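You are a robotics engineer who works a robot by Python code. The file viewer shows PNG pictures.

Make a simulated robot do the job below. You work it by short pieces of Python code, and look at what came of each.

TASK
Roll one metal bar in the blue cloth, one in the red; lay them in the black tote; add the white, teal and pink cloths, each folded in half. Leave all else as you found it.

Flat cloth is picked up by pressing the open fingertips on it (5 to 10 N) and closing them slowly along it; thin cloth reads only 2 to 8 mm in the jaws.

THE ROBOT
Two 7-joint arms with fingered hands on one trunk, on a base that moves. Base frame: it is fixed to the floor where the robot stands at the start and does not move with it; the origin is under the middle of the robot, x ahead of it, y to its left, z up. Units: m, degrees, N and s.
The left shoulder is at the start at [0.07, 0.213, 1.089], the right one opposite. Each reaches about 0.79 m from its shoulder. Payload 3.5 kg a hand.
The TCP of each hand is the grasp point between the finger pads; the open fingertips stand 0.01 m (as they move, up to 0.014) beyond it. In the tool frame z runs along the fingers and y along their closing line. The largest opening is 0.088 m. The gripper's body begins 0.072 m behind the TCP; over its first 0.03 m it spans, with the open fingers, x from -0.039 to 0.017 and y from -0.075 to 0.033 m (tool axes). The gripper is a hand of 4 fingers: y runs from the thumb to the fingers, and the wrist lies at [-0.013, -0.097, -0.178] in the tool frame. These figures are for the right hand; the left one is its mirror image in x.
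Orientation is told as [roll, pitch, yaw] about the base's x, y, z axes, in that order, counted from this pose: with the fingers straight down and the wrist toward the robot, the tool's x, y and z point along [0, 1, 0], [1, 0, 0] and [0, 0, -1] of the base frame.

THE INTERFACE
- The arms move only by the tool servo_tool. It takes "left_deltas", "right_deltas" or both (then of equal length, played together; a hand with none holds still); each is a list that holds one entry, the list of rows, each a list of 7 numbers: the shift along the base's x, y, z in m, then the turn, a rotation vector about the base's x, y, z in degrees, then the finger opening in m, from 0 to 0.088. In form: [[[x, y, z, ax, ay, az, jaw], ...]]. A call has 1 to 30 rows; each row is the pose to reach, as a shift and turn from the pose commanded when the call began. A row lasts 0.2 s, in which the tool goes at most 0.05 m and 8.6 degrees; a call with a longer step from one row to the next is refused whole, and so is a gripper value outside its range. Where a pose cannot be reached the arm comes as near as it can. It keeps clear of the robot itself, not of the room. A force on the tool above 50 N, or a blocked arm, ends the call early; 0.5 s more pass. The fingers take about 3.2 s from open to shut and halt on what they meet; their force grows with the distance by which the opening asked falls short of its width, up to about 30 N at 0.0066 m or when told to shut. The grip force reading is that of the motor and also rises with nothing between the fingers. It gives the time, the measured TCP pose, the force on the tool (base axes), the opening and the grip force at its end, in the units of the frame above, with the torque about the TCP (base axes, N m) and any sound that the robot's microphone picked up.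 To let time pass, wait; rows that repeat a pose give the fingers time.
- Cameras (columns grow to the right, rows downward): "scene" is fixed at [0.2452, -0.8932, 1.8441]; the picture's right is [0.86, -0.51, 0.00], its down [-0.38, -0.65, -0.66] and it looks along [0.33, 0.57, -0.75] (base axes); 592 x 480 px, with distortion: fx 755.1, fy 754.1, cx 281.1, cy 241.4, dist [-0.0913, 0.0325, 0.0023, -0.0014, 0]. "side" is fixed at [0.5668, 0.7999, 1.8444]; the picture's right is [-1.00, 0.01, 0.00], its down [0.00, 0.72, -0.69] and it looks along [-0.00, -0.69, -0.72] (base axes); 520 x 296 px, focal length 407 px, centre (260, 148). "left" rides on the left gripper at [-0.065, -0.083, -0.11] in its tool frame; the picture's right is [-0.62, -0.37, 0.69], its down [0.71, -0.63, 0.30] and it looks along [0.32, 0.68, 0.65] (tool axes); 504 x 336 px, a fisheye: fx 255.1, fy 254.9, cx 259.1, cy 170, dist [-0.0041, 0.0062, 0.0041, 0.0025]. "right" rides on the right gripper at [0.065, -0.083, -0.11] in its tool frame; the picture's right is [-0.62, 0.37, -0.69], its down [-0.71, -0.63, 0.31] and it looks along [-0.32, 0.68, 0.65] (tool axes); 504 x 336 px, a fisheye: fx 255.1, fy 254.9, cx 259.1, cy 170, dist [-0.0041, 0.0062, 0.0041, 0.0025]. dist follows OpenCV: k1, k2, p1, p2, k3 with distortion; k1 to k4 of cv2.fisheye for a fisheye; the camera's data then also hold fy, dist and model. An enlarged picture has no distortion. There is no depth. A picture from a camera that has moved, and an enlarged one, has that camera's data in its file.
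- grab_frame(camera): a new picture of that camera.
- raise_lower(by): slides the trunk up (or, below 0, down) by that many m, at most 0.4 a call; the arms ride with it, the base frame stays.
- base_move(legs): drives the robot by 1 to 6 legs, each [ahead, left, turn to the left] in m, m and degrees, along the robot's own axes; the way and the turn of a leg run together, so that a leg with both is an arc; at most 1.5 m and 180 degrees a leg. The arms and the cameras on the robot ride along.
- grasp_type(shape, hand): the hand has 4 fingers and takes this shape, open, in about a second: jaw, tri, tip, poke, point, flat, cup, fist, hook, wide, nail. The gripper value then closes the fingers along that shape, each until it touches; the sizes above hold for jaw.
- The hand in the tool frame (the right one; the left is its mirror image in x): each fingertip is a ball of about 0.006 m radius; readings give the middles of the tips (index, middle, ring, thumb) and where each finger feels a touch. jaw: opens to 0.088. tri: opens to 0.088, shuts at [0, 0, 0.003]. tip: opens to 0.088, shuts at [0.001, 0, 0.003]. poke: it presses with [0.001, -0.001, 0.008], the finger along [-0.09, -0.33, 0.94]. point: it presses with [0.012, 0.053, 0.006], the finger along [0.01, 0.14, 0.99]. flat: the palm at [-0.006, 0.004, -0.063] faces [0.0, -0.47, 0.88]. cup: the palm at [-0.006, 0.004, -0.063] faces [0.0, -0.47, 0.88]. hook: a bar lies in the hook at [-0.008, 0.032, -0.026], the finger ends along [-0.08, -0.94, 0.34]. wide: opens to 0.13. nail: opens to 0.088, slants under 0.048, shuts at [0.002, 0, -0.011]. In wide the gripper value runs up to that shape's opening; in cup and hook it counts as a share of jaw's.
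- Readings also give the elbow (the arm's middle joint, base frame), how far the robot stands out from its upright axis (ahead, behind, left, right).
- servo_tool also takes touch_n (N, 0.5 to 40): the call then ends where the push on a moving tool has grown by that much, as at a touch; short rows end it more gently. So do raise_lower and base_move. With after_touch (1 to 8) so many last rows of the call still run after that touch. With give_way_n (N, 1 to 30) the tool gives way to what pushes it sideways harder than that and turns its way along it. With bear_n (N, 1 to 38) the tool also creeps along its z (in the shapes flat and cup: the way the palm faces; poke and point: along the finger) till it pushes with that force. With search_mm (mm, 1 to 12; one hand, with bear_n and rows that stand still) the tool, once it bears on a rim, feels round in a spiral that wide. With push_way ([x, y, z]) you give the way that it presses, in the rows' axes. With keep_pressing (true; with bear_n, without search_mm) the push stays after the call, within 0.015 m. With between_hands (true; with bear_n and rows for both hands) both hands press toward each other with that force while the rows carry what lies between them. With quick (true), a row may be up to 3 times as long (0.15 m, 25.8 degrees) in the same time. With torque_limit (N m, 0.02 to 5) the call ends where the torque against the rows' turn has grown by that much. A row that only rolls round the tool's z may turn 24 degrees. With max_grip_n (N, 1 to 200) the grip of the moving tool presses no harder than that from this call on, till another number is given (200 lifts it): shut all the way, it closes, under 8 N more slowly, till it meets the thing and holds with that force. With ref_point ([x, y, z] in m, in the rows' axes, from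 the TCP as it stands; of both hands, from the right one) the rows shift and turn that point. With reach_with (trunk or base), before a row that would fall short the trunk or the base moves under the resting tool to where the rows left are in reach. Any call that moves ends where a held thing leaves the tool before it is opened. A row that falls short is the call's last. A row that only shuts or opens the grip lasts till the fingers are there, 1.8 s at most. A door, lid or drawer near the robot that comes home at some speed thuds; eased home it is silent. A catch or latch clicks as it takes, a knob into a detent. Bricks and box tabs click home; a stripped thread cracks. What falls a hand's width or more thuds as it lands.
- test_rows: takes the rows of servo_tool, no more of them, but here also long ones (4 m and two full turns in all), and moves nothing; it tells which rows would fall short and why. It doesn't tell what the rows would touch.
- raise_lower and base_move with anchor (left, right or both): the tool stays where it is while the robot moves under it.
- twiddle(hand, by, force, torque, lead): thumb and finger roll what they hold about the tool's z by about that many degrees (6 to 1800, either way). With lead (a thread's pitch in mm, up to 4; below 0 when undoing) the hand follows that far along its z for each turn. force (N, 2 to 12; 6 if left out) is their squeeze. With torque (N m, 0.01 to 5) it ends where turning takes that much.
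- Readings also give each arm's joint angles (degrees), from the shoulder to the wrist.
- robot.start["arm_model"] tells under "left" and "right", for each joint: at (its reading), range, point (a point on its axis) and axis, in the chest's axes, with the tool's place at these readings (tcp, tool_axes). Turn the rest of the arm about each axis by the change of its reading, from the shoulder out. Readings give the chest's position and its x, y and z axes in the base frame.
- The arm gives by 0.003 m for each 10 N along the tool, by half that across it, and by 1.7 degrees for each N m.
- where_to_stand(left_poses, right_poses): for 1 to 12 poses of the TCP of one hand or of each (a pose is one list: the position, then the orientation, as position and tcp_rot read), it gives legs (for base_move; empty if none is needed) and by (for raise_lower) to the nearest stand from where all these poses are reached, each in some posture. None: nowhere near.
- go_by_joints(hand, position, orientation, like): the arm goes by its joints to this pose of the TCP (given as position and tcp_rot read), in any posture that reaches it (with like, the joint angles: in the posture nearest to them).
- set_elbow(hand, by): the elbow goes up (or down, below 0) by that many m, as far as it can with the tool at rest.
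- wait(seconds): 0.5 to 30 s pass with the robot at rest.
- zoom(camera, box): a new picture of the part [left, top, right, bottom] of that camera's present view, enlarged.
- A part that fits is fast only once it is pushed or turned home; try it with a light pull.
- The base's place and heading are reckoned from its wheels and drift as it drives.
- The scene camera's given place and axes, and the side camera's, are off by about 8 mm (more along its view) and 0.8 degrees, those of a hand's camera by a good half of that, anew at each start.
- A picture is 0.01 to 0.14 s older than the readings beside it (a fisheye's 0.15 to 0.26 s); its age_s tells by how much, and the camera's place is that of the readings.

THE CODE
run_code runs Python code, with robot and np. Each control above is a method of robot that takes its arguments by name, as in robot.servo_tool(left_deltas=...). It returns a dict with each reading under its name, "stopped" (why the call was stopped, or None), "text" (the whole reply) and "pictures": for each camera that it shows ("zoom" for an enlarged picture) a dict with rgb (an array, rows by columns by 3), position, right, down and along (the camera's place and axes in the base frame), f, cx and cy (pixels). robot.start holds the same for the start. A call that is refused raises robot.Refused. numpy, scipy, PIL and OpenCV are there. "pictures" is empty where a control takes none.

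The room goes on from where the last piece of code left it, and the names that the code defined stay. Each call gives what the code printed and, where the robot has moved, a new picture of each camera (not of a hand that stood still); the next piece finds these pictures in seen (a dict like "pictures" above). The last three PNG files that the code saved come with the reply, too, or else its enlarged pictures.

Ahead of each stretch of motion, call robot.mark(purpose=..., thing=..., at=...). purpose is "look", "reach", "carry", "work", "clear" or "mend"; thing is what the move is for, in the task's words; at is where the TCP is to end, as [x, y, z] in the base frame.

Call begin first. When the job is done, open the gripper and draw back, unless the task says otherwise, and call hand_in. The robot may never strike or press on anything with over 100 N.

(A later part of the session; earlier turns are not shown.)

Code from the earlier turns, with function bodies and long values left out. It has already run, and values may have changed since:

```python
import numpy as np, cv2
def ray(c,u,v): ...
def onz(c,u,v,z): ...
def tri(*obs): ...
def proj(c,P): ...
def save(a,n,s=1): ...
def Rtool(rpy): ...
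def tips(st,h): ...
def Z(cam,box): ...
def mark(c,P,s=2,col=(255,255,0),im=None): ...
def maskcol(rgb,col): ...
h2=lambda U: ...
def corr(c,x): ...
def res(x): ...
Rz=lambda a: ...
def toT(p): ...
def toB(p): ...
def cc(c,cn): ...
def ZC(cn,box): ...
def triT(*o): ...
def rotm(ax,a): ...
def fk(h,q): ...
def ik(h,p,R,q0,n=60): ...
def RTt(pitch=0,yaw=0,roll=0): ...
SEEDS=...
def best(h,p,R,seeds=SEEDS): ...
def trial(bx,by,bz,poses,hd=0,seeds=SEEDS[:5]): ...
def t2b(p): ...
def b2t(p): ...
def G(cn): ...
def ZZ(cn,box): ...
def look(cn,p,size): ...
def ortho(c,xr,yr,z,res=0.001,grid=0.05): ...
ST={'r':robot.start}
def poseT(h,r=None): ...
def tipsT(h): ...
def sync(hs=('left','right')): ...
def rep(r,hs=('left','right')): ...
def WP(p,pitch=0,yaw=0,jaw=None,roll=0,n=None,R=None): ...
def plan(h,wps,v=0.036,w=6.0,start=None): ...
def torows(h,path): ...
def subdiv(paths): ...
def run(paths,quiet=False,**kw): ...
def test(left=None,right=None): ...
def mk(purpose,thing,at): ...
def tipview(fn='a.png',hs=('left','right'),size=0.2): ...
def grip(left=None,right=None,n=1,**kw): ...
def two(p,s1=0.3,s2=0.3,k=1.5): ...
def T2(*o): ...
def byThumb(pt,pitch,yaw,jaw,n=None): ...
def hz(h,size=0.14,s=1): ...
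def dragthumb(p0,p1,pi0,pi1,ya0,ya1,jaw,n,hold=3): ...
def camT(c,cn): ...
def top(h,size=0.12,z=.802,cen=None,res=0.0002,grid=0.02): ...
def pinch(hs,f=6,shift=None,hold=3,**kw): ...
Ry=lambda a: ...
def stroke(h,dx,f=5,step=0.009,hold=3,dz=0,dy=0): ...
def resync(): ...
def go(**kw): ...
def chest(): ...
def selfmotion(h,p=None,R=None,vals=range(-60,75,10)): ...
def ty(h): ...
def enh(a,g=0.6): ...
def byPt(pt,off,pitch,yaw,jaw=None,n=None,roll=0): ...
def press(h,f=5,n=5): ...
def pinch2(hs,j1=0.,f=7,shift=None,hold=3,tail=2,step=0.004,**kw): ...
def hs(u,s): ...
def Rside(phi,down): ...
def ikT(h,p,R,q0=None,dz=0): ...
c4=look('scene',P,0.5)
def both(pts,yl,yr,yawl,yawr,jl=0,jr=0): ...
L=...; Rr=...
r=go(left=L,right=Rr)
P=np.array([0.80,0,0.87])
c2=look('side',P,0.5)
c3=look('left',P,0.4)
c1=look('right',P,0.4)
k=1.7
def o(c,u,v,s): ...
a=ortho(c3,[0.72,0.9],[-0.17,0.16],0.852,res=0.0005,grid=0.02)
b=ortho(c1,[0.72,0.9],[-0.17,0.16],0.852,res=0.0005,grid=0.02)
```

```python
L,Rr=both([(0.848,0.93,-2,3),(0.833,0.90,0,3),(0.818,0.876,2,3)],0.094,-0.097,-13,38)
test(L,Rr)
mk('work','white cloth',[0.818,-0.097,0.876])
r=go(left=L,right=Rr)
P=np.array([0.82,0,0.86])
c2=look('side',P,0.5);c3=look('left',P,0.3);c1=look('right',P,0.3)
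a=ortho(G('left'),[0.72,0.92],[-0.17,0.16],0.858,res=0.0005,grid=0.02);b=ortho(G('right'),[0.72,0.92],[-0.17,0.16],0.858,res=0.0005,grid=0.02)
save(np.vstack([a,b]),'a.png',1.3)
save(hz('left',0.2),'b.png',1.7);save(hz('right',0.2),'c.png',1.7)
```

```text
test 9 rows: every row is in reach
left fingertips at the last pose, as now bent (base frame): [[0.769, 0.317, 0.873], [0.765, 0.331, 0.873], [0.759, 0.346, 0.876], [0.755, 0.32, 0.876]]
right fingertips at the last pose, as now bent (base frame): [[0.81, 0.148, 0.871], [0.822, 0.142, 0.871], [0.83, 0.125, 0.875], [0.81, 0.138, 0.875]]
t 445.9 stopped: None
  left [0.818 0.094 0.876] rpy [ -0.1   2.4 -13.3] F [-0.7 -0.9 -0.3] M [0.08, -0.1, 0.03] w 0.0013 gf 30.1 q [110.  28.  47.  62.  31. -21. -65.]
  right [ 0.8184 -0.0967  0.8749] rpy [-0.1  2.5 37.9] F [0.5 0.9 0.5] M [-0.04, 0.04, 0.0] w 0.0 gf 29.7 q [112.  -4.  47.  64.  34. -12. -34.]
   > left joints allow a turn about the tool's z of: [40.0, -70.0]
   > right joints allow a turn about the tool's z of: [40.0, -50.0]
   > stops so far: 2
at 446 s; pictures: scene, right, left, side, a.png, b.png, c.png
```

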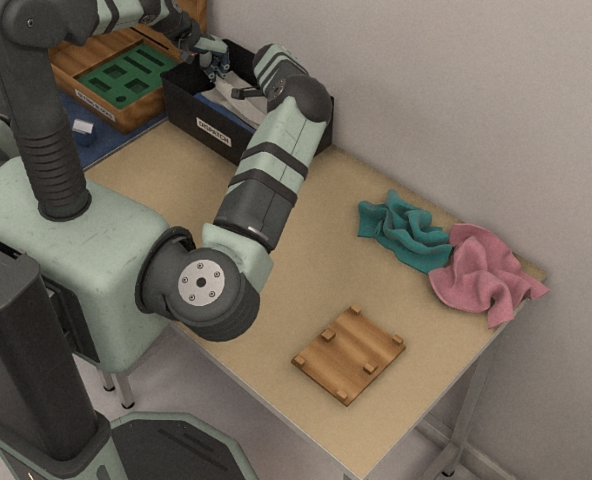

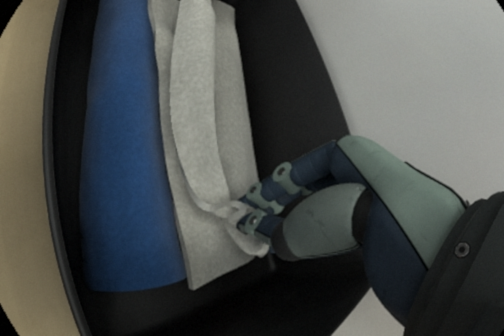

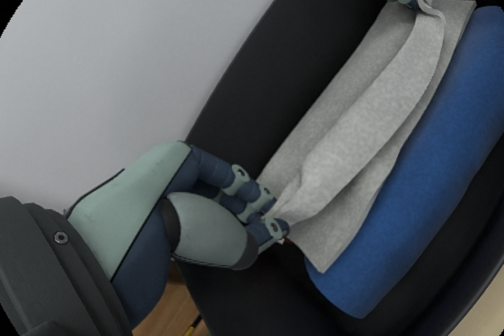

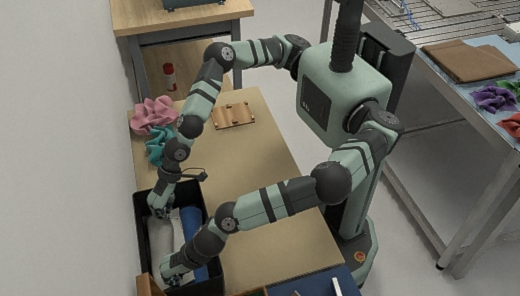

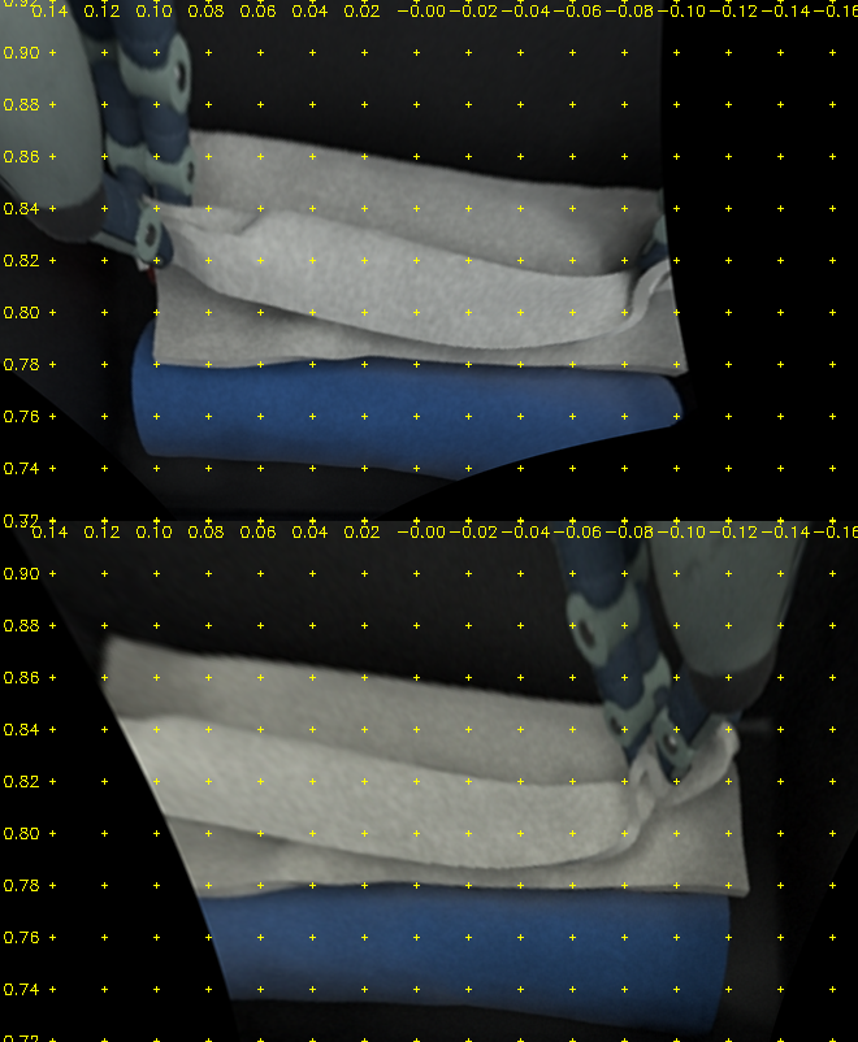

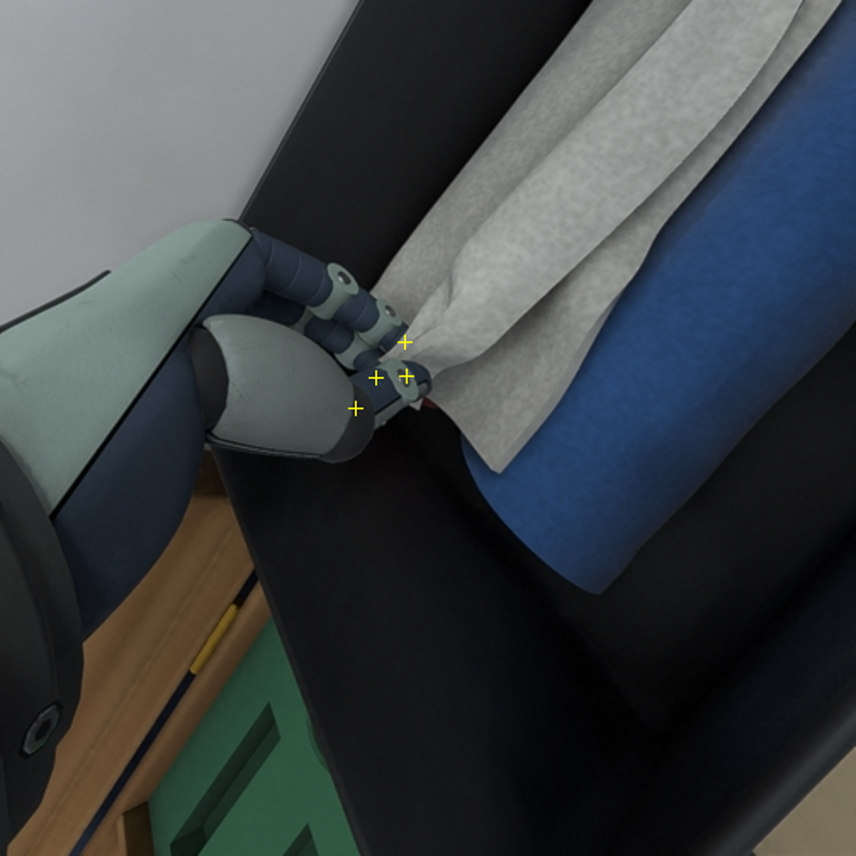

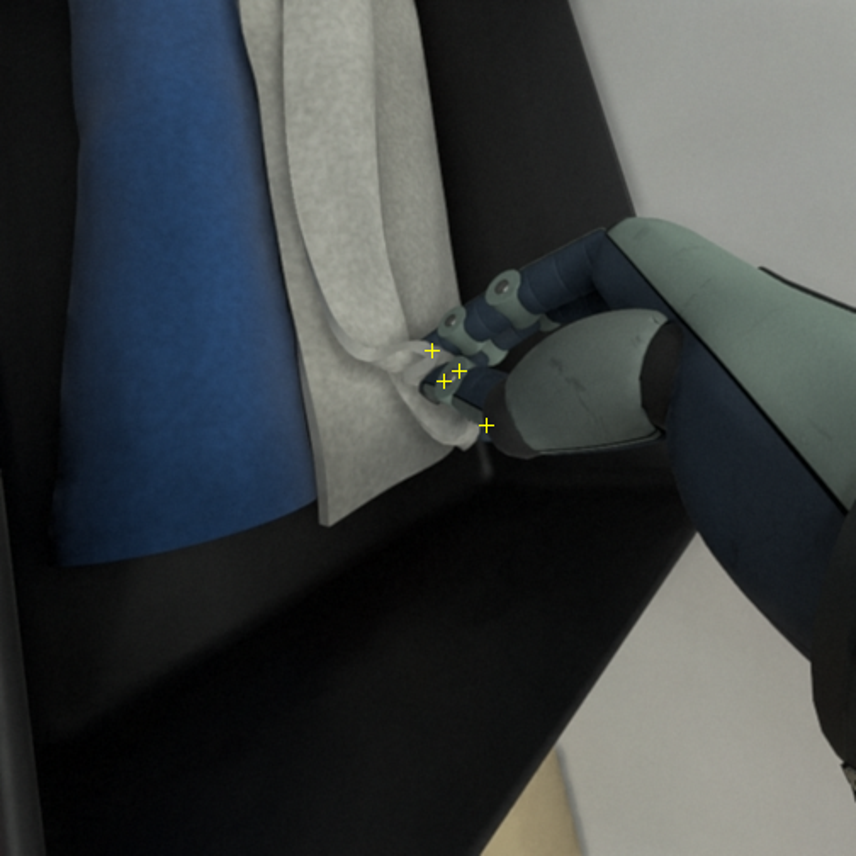

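```python
pl=np.array([0.811,0.094,0.869]);pr=np.array([0.816,-0.098,0.867])
mk('clear','white cloth',[0.80,-0.11,0.96])
L=[WP(pl,2,-11,0,n=2),WP(pl-ty('left')*0.016+[0,0,0.002],2,-11,0.038,n=7)]
Rr=[WP(pr,2,38,0,n=2),WP(pr-ty('right')*0.016+[0,0,0.001],2,38,0.038,n=7)]
r=go(left=L,right=Rr)
L=[WP(L[-1]['p']+[0,0,0.03],2,-11,0.042,n=3),WP([0.785,0.085,0.97],0,-11,0.044,n=3)]
Rr=[WP(Rr[-1]['p']+[0,0,0.03],2,38,0.042,n=3),WP([0.795,-0.125,0.97],0,34,0.044,n=3)]
r=go(left=L,right=Rr)
a=ortho(G('left'),[0.72,0.92],[-0.17,0.16],0.855,res=0.0005,grid=0.02);b=ortho(G('right'),[0.72,0.92],[-0.17,0.16],0.855,res=0.0005,grid=0.02)
save(np.vstack([a,b]),'a.png',1.3)
save(look('left',P,0.28)['rgb'],'b.png',1.7);save(look('right',P,0.28)['rgb'],'c.png',1.7)
```

```text
t 448.5 stopped: None
  left [0.7957 0.0977 0.8716] rpy [ -0.3   2.4 -11. ] F [-0.2 -0.7 -0.8] M [0.1, -0.08, 0.04] w 0.035 gf 0.0 q [111.  33.  50.  71.  34. -14. -65.]
  right [ 0.8034 -0.1077  0.8672] rpy [-0.2  2.6 37.9] F [0.6 0.5 0.2] M [-0.07, 0.06, 0.02] w 0.0354 gf 0.1 q [114.  -1.  47.  71.  33.  -8. -33.]
   > left joints allow a turn about the tool's z of: [50.0, -80.0]
   > right joints allow a turn about the tool's z of: [50.0, -60.0]
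   > stops so far: 2
t 450.9 stopped: None
  left [0.7847 0.0847 0.9705] rpy [ -0.2   0.3 -11. ] F [ 0.3 -0.2 -0.1] M [0.02, 0.0, 0.01] w 0.043 gf 0.1 q [124.  34.  51.  76.  41. -18. -62.]
  right [ 0.7955 -0.1247  0.969 ] rpy [-0.1  0.6 34.1] F [0.2 0.  0.2] M [-0.01, 0.05, 0.01] w 0.0432 gf 0.0 q [126.   4.  53.  78.  41. -12. -29.]
   > left joints allow a turn about the tool's z of: [60.0, -90.0]
   > right joints allow a turn about the tool's z of: [50.0, -80.0]
   > stops so far: 2
at 451 s; pictures: scene, right, left, side, a.png, b.png, c.png
```

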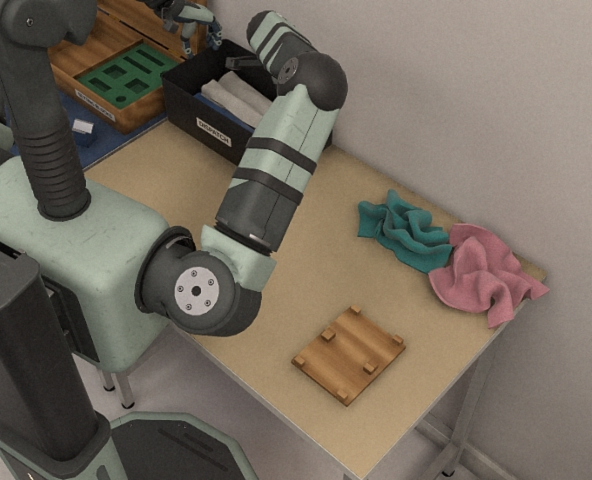

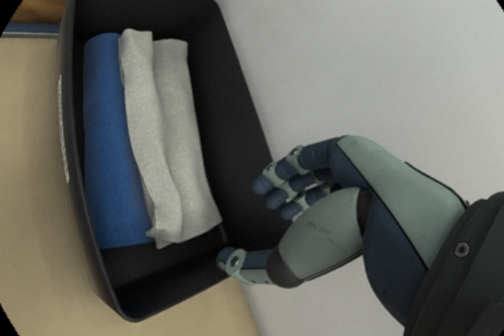

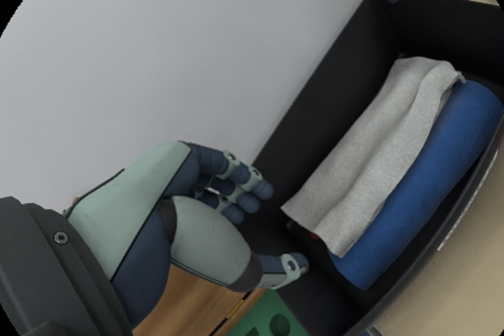

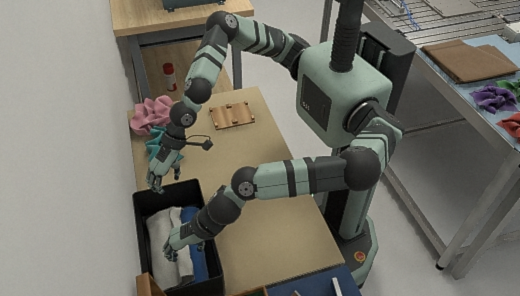

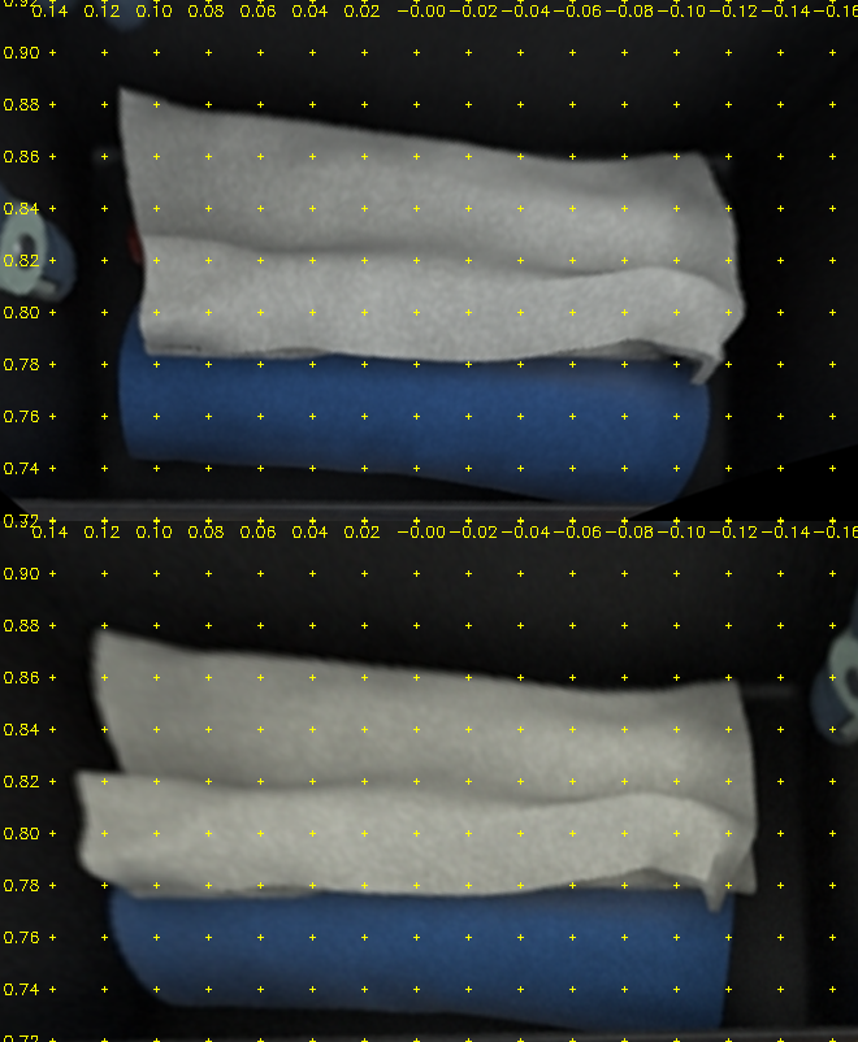

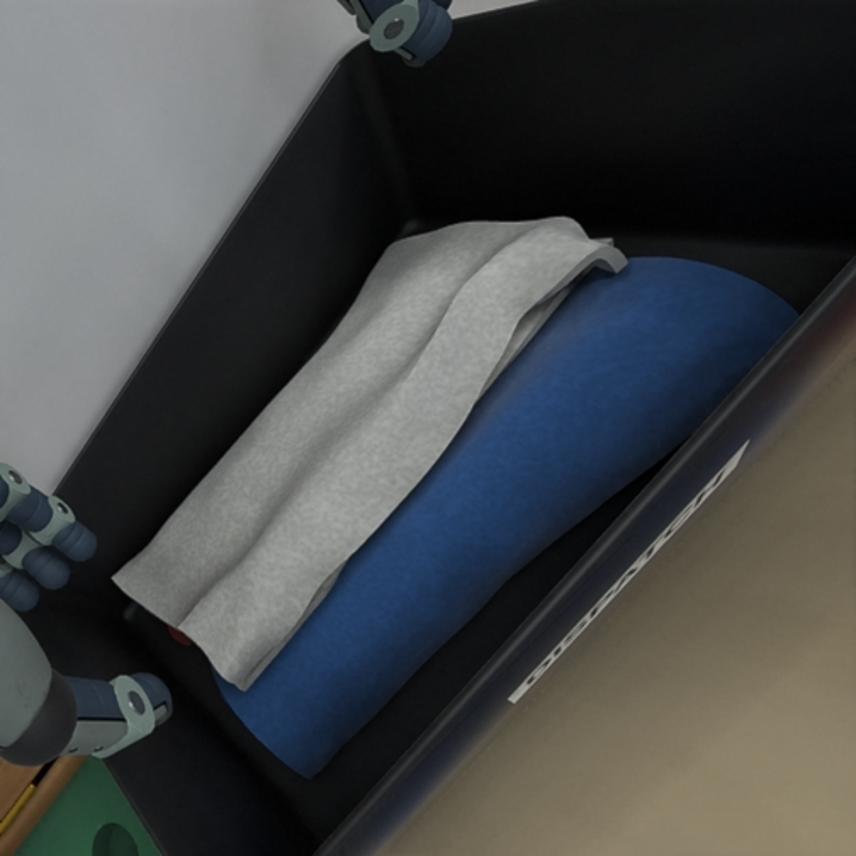

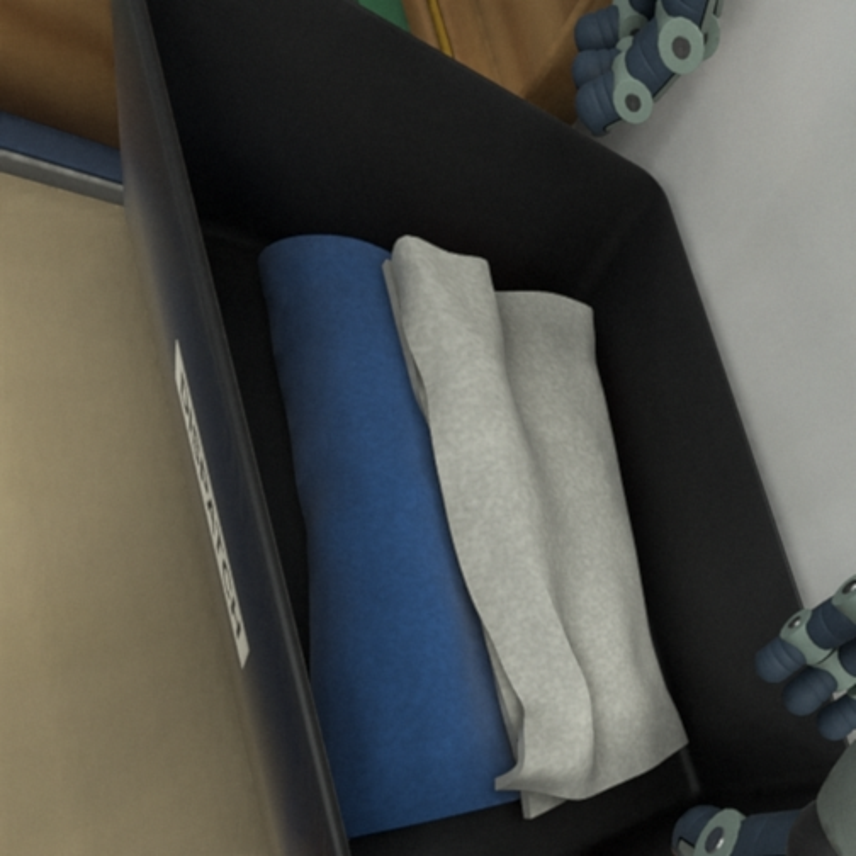

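```python
c3=look('left',P,0.28);c1=look('right',P,0.28)
for nm,a,b in [('foldL',(113,578),(591,306)),('crest',(181,628),(487,259)),('crest2',(218,672),(405,236)),('lowC',(245,688),(385,262)),('foldR',(391,243),(687,745)),('tipB',(626,262),(497,780)),('lowD',(611,240),(527,817))]:
    print(nm,tri(o(c3,*a,k),o(c1,*b,k)))
save(look('left',[0.82,0.1,0.86],0.12)['rgb'],'a.png',1.7);save(look('right',[0.82,0.1,0.86],0.14)['rgb'],'b.png',1.7);save(look('scene',[0.82,0.06,0.86],0.22)['rgb'],'c.png',1.7)
```

```text
foldL (array([0.8671, 0.1067, 0.8714]), [0.0021, 0.0021])
crest (array([0.8052, 0.0935, 0.8895]), [0.0014, 0.0014])
crest2 (array([0.7792, 0.0957, 0.8862]), [0.004, 0.004])
lowC (array([0.7757, 0.098 , 0.8678]), [0.0031, 0.0031])
foldR (array([ 0.8782, -0.125 ,  0.8289]), [0.0013, 0.0013])
tipB (array([ 0.7741, -0.1132,  0.8487]), [0.0006, 0.0006])
lowD (array([ 0.788 , -0.1311,  0.8339]), [0.0015, 0.0015])
at 451 s; pictures: a.png, b.png, c.png
```

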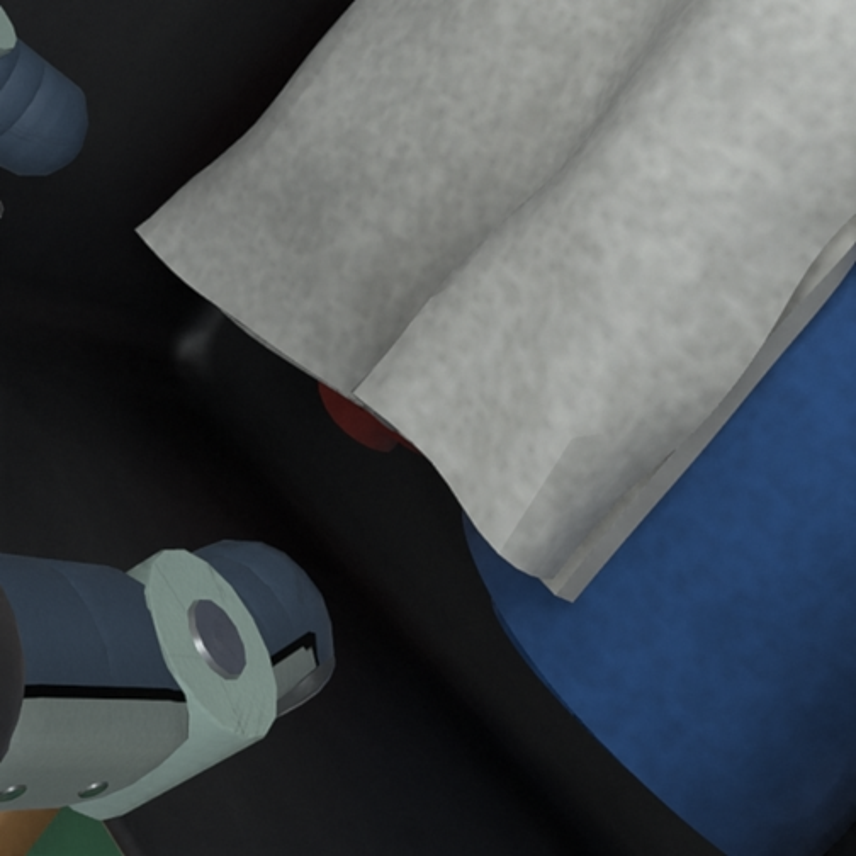

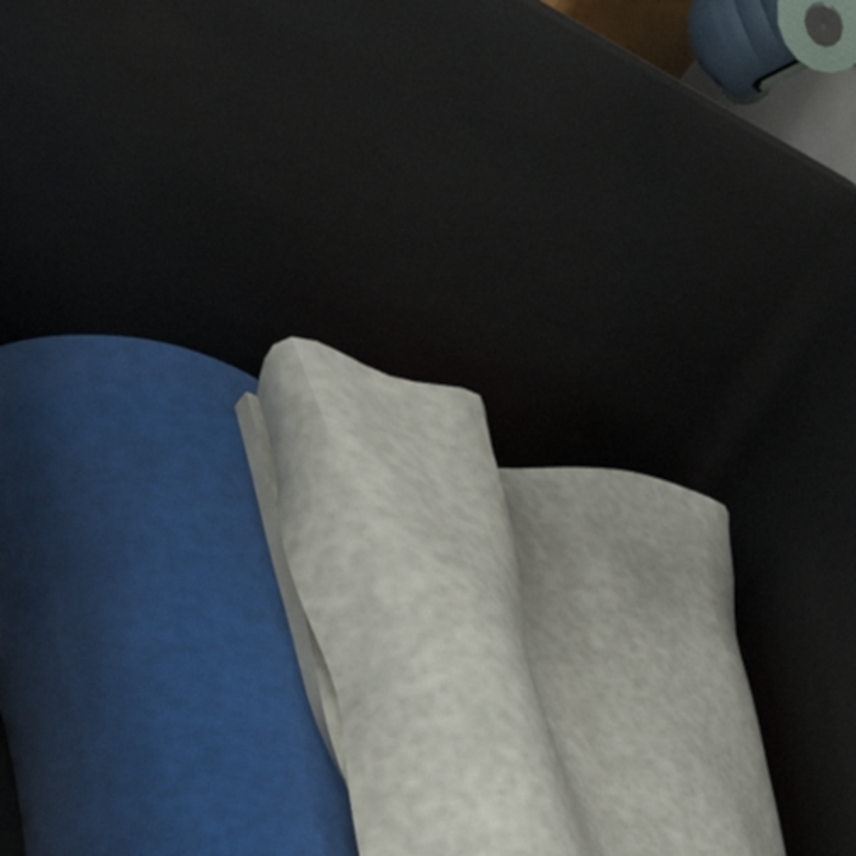

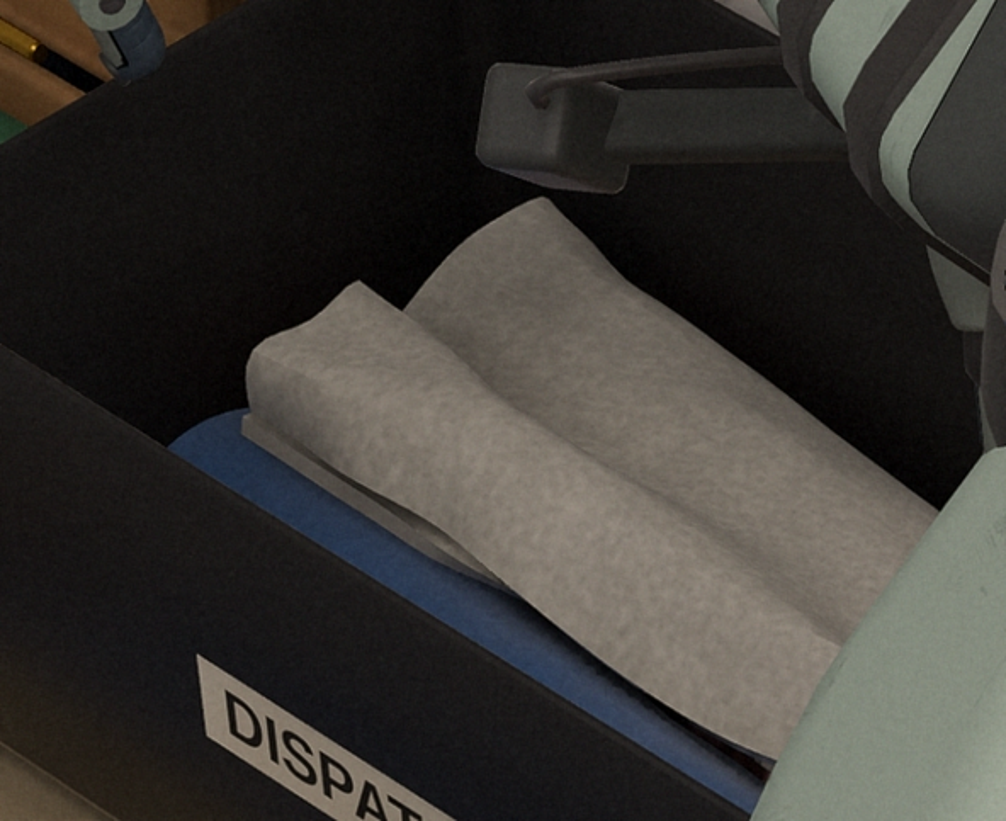

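```python
Pt=np.array([0.80,-0.44,0.815])
c4=look('scene',Pt,0.34);c2=look('side',Pt,0.4);c3=look('left',Pt,0.35)
save(c4['rgb'],'a.png',2);save(c2['rgb'],'b.png',2)
save(ortho(c4,[0.68,0.92],[-0.6,-0.3],0.803,res=0.0003,grid=0.02),'c.png')
```

```text
at 451 s; pictures: a.png, b.png, c.png
```

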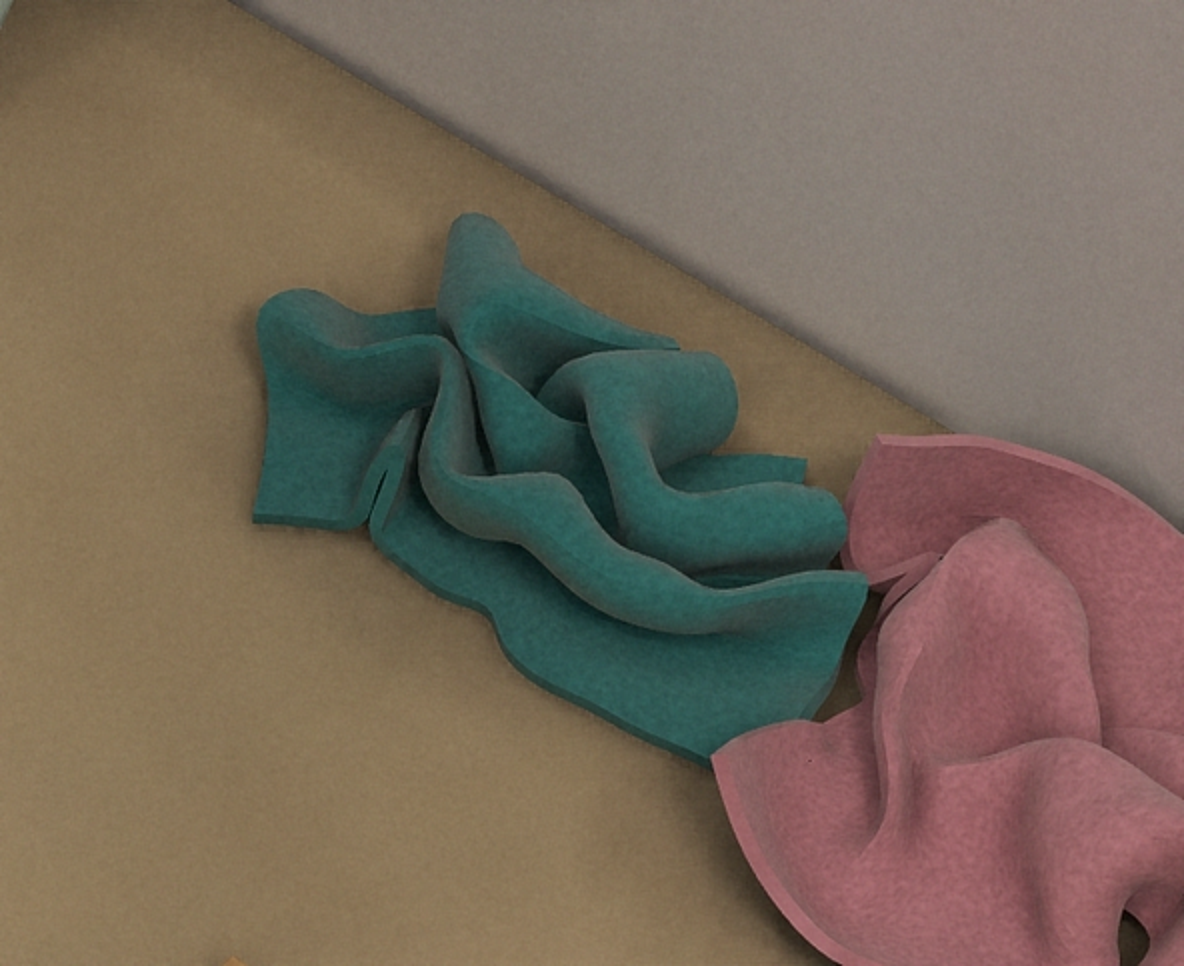

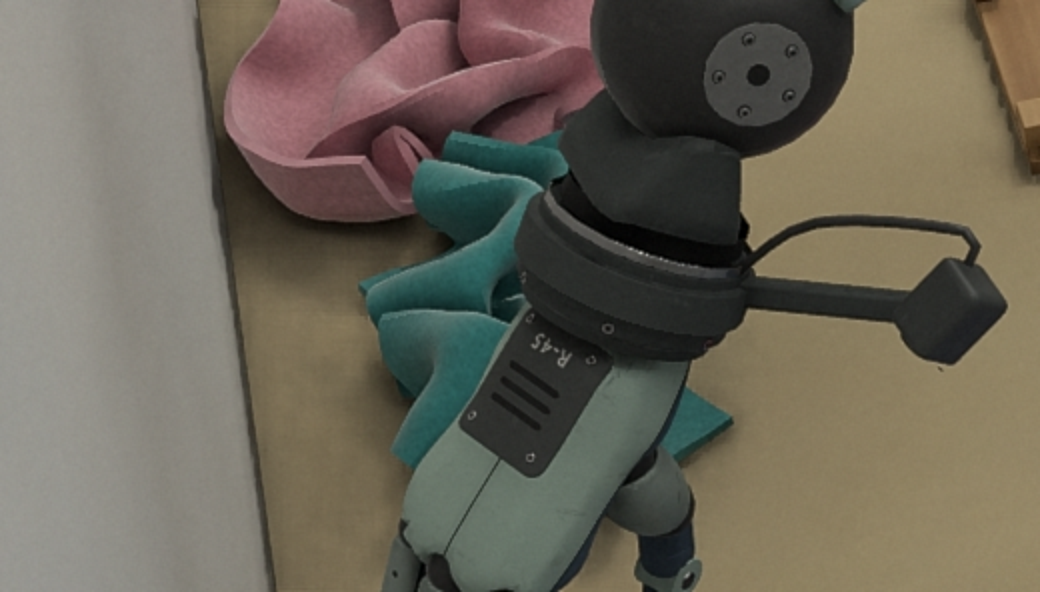

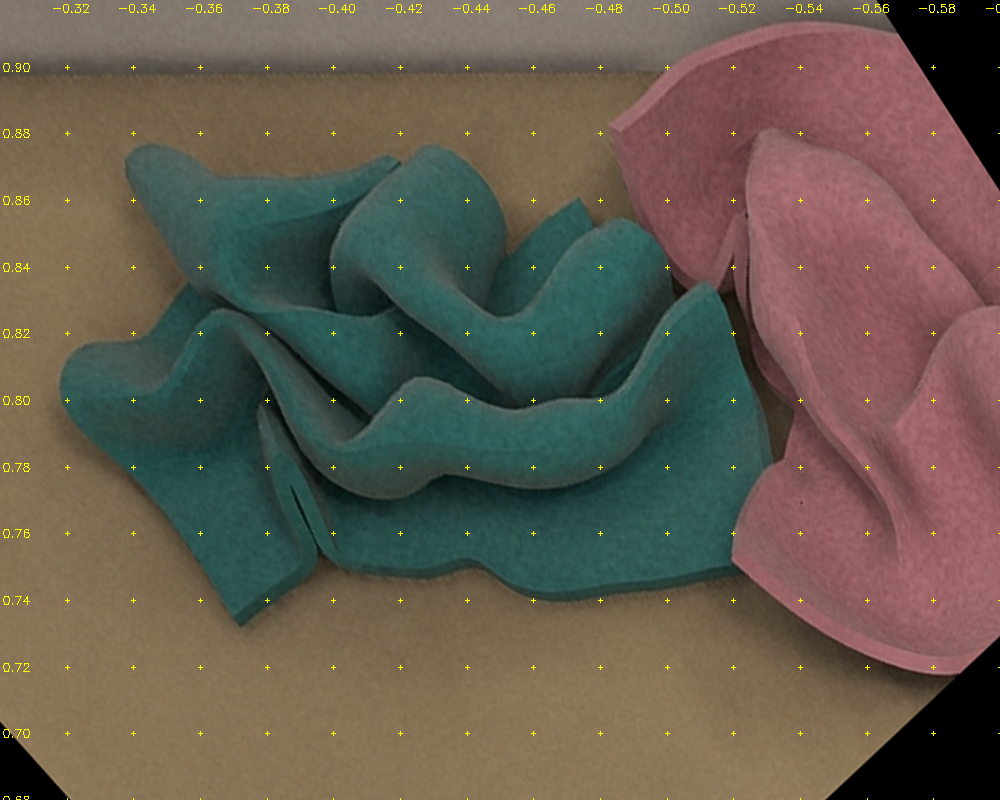

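```python
poses=[('A','left',[0.757,-0.368,0.81],-2,25),('Aup','left',[0.757,-0.368,0.88],-2,25),('drag','left',[0.655,-0.12,0.83],-2,0),('B','right',[0.68,-0.33,0.81],-2,0),('B2','right',[0.68,-0.33,0.81],-2,-25),('wait','right',[0.62,-0.60,0.98],0,0)]
for b in [(0.2143,-0.268,1.09,-10),(0.2143,-0.268,1.09,-18),(0.2143,-0.268,1.09,-25)]:
    print(b);trial(b[0],b[1],b[2],poses,b[3],seeds=SEEDS[:3])
print(chest()[0],ST['r']['robot x, y, heading'],b2t(list(ST['r']['robot x, y, heading'][:2])+[0]))
```

```text
(0.2143, -0.268, 1.09, -10)
  A            l err 0.000 [107. -20.  46.  68.  71.  -0.  32.] elbow [ 0.56 -0.24  1.15]
  Aup          l err 0.000 [119. -20.  46.  73.  70. -10.  32.] elbow [ 0.54 -0.23  1.21]
  drag         l err 0.000 [132.  30.  28. 140.  48.  39.  13.] elbow [0.55 0.03 1.25]
  B            r err 0.000 [113.  -0.  54. 109.  53.  27.   6.] elbow [ 0.52 -0.51  1.19]
  B2           r err 0.000 [115. -14.  53. 100.  67.  14.  37.] elbow [ 0.52 -0.44  1.19]
  wait         r err 0.000 [148.  60.  49. 125.  60.   1. -38.] elbow [ 0.3  -0.75  1.22]
(0.2143, -0.268, 1.09, -18)
  A            l err 0.000 [112. -13.  40.  81.  67.  -2.  43.] elbow [ 0.58 -0.25  1.18]
  Aup          l err 0.000 [124. -12.  41.  85.  66. -10.  41.] elbow [ 0.55 -0.24  1.23]
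  drag         l err 0.042 [137.  38.  19. 142.  50.  44.  15.] elbow [0.57 0.02 1.25]
  B            r err 0.000 [108.  -6.  61. 100.  54.  26.  -3.] elbow [ 0.5  -0.53  1.17]
  B2           r err 0.000 [110. -20.  59.  90.  70.  16.  28.] elbow [ 0.5  -0.45  1.17]
  wait         r err 0.000 [143.  46.  48. 119.  49.  -1. -37.] elbow [ 0.29 -0.73  1.25]
(0.2143, -0.268, 1.09, -25)
  A            l err 0.000 [116.  -7.  35.  91.  64.  -2.  50.] elbow [ 0.59 -0.26  1.2 ]
  Aup          l err 0.000 [128.  -6.  36.  95.  64.  -9.  48.] elbow [ 0.57 -0.25  1.25]
  drag         l err 0.089 [147.  46.   6. 142.  50.  47.  13.] elbow [0.58 0.03 1.25]
  B            r err 0.000 [104. -11.  66.  93.  55.  26. -12.] elbow [ 0.47 -0.53  1.15]
  B2           r err 0.020 [102. -21.  68.  81.  75.  22.  16.] elbow [ 0.48 -0.48  1.14]
  wait         r err 0.000 [139.  36.  49. 113.  42.  -4. -37.] elbow [ 0.28 -0.7   1.27]
[ 0.21359434 -0.26654027  1.0911    ] [0.2778, -0.1989, 28.8] [ 0.20986947 -0.26960871  0.        ]
at 451 s; pictures: none, as the robot has not moved
```

```python
BC=np.array([0.2099,-0.2696,0])
def pre(p,turn): return BC+Rz(-turn)@(np.array(p)-BC)
turn=-26
L=[WP(pre([0.752,-0.368,0.965],turn),-2,25-turn,0.04)]
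Rr=[WP(pre([0.66,-0.58,0.985],turn),0,10-turn,0.046)]
print(L[0]['p'],Rr[0]['p']);test(L,Rr)
```

```text
[ 0.74027197 -0.12040034  0.965     ] [ 0.7505176  -0.35127482  0.985     ]
test 11 rows: every row is in reach
left fingertips at the last pose, as now bent (base frame): [[0.759, 0.118, 0.963], [0.746, 0.124, 0.963], [0.734, 0.13, 0.966], [0.733, 0.069, 0.963]]
right fingertips at the last pose, as now bent (base frame): [[0.833, -0.098, 0.981], [0.843, -0.108, 0.981], [0.855, -0.115, 0.983], [0.803, -0.146, 0.983]]
at 451 s; pictures: scene, side
```

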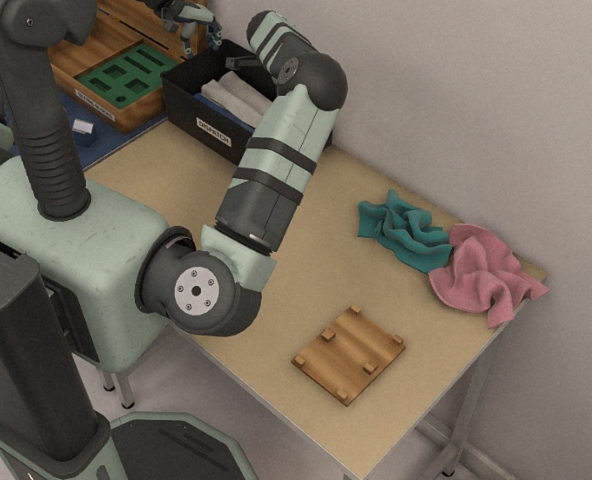

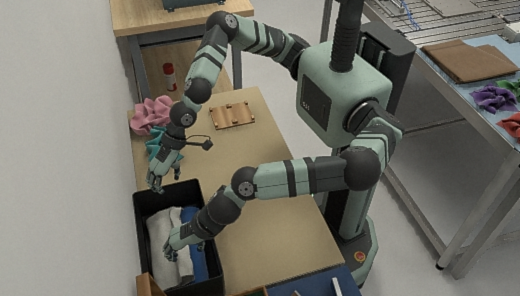

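```python
mk('reach','teal cloth',[0.754,-0.367,0.87])
r=go(left=L,right=Rr)
r=robot.base_move(legs=[[0,0,turn]]);rep(r);sync()
print(r['robot x, y, heading'])
r=go(left=[WP([0.754,-0.367,0.865],-2,25,0.04)])
save(top('left',0.13,cen=[0.765,-0.37,0.8],z=0.803),'a.png')
save(hz('left',0.16),'b.png',1.7)
save(mark(look('scene',[0.77,-0.37,0.83],0.25),tipsT('left')),'c.png',0.8)
```

```text
t 454.3 stopped: None
  left [ 0.7403 -0.1204  0.9653] rpy [ 0.4 -1.4 50.9] F [-0.4 -0.6 -0.5] M [0.12, -0.06, 0.02] w 0.0419 gf 0.0 q [131. -12.  52.  78.  76. -16.  28.]
  right [ 0.7509 -0.3516  0.9849] rpy [ 0.1  0.4 35.9] F [-0.2  0.3  0.2] M [-0.03, -0.01, -0.02] w 0.0445 gf 0.0 q [146.  44.  42. 114.  42.  -7. -45.]
   > left joints allow a turn about the tool's z of: [190.0, -10.0]
   > right joints allow a turn about the tool's z of: [60.0, -210.0]
   > stops so far: 2
t 456.1 stopped: None
  left [ 0.7523 -0.3669  0.9652] rpy [ 0.  -1.4 25. ] F [-0.5 -0.6 -0.1] M [0.08, -0.08, 0.03] w 0.0419 gf 0.0 q [131. -12.  52.  79.  75. -16.  29.]
  right [ 0.6607 -0.5796  0.9847] rpy [0.  0.4 9.9] F [-0.4 -0.2  0.3] M [0.03, -0.01, 0.01] w 0.0445 gf 0.0 q [145.  44.  42. 114.  42.  -7. -45.]
   > stops so far: 2
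[0.2805, -0.1951, 3.0]
t 457.2 stopped: None
  left [ 0.7543 -0.3672  0.8647] rpy [ 0.  -2.  24.9] F [-0.5 -0.5 -0.3] M [0.07, -0.07, 0.03] w 0.0419 gf 0.1 q [120. -15.  46.  80.  69.  -6.  38.]
   > left joints allow a turn about the tool's z of: [190.0, -10.0]
   > stops so far: 2
at 457 s; pictures: scene, right, left, side, a.png, b.png, c.png
```

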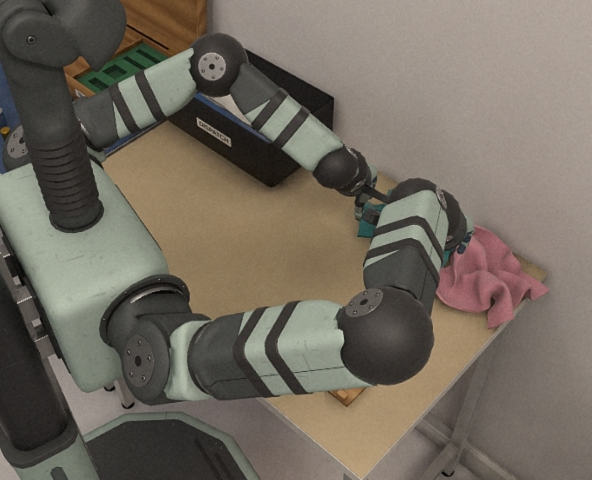

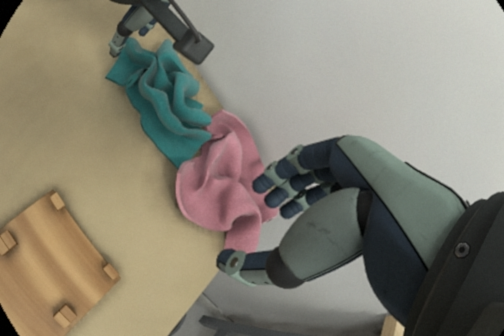

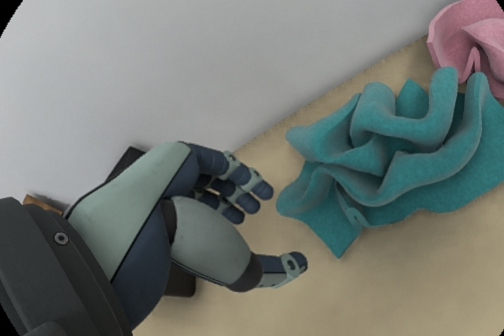

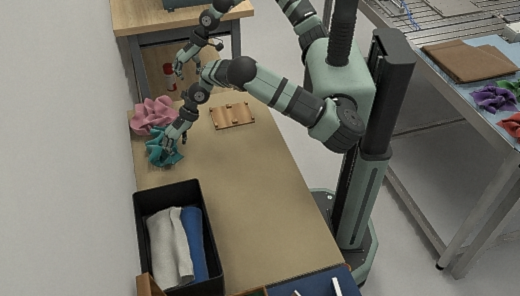

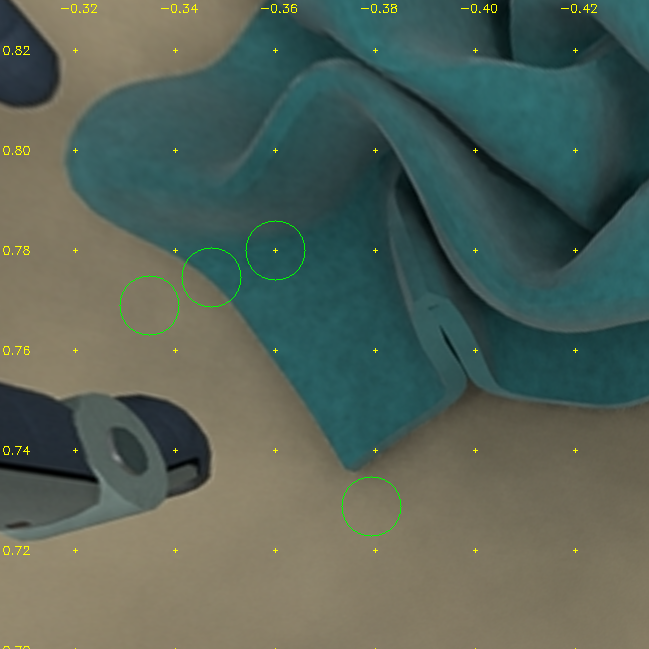

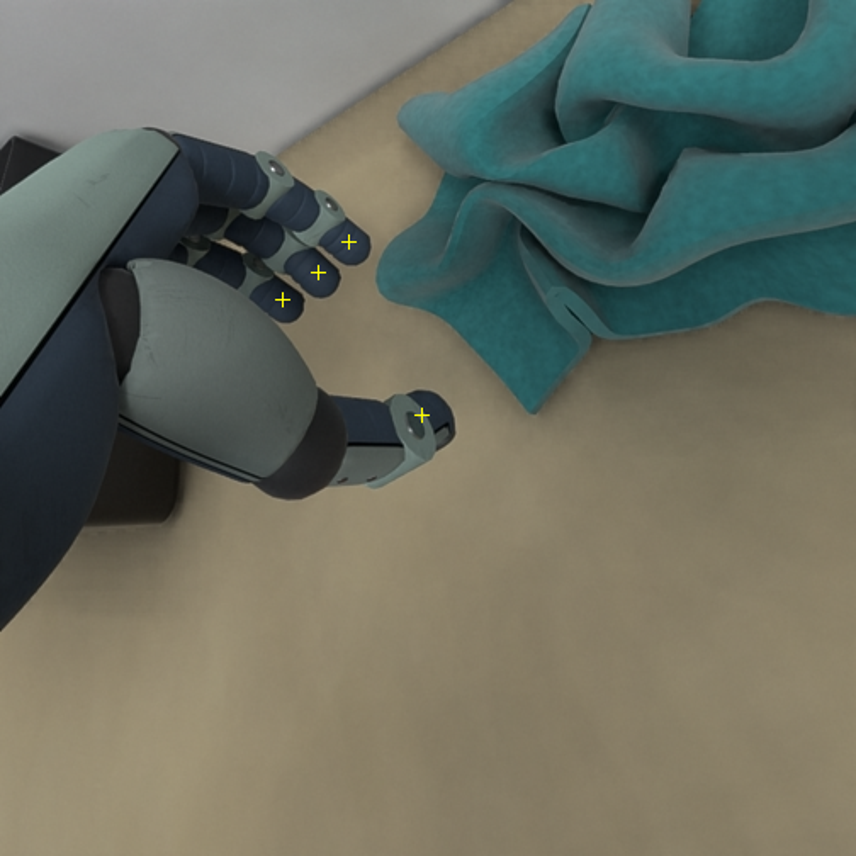

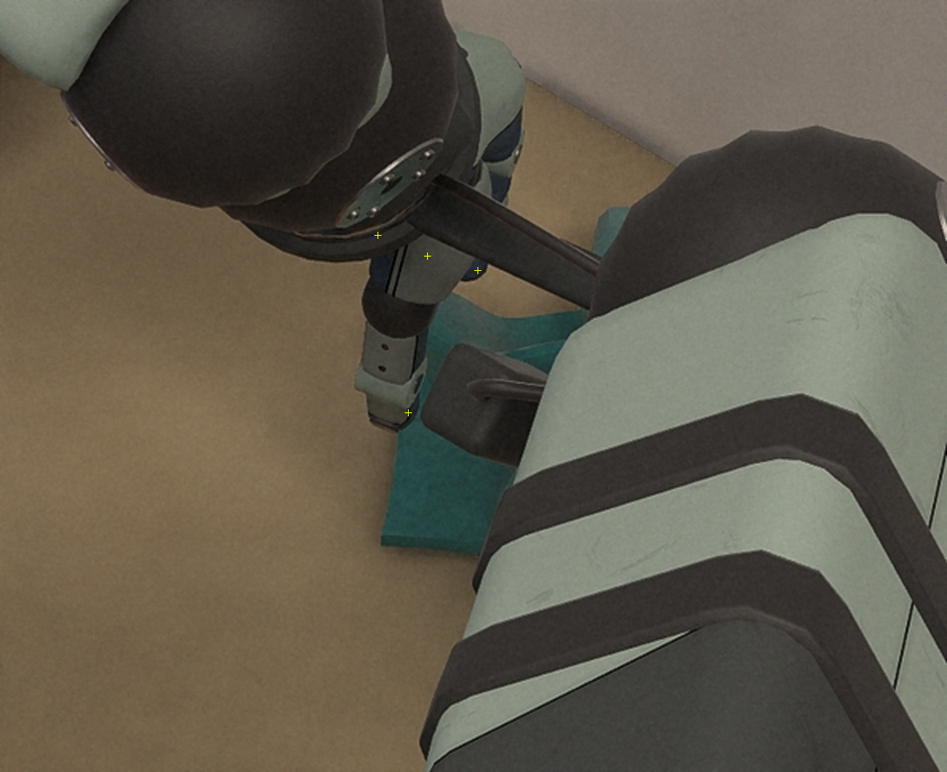

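```python
w=byThumb([0.7365,-0.3895,0.818],-4,28,0.04,n=3)
mk('reach','teal cloth',w['p']-[0,0,0.014])
r=go(left=[w])
r=go(left=[WP(w['p']-[0,0,0.018],R=w['R'],jaw=0.04,n=5)],touch_n=3)
print(tipsT('left'))
a=hz('left',0.11)
sync(['left'])
r=pinch2(['left'],0.018,7,hold=3,tail=1)
save(np.hstack([a,hz('left',0.11)]),'a.png',1.4)
save(mark(look('right',poseT('left')[0],0.15),tipsT('left')),'b.png',0.9)
```

```text
t 458.2 stopped: None
  left [ 0.7587 -0.3788  0.8225] rpy [ 0.2 -4.2 27.9] F [-0.6 -0.3 -0.6] M [0.09, -0.12, 0.02] w 0.0417 gf 0.0 q [112. -22.  41.  71.  70.  -6.  40.]
   > left joints allow a turn about the tool's z of: [180.0, -10.0]
   > stops so far: 2
t 459.8 stopped: stopped in row 5 (left hand): the force on the tool changed by as much as was asked; the commanded pose now lies on the row's line, as far along as the tool got
  left [ 0.7591 -0.3781  0.8104] rpy [ 0.2 -4.3 27.9] F [-0.4 -0.5  1. ] M [0.1, -0.12, 0.03] w 0.0417 gf 0.1 q [110. -22.  40.  70.  69.  -5.  40.]
   > left joints allow a turn about the tool's z of: [180.0, -10.0]
   > stops so far: 2
   > stopped in row 5 (left hand): the force on the tool changed by as much as was asked; the commanded pose now lies on the row's line, as far along as the tool got
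[[ 0.78577805 -0.3697983   0.80933756]
 [ 0.77762102 -0.35759711  0.80927592]
 [ 0.77204505 -0.34506111  0.81280399]
 [ 0.73430737 -0.39128503  0.80648283]]
t 463.2 stopped: None
  left [ 0.7608 -0.3763  0.8065] rpy [-0.1 -4.5 28. ] F [2.1 1.  5.7] M [0.21, -0.18, 0.04] w 0.0157 gf 3.2 q [109. -22.  39.  70.  69.  -4.  41.]
   > left_mean force: [1.07, 0.95, 5.33]
   > right_mean force: [0.15, 0.21, -0.17]
   > left joints allow a turn about the tool's z of: [180.0, -10.0]
   > stops so far: 2
left [[-0.0051, 0.0111, 0.0037], [0.0087, 0.0164, 0.0023], [0.0228, 0.0111, -0.0002], [-0.0002, -0.0032, -0.0005]]
at 464 s; pictures: scene, left, side, a.png, b.png
```

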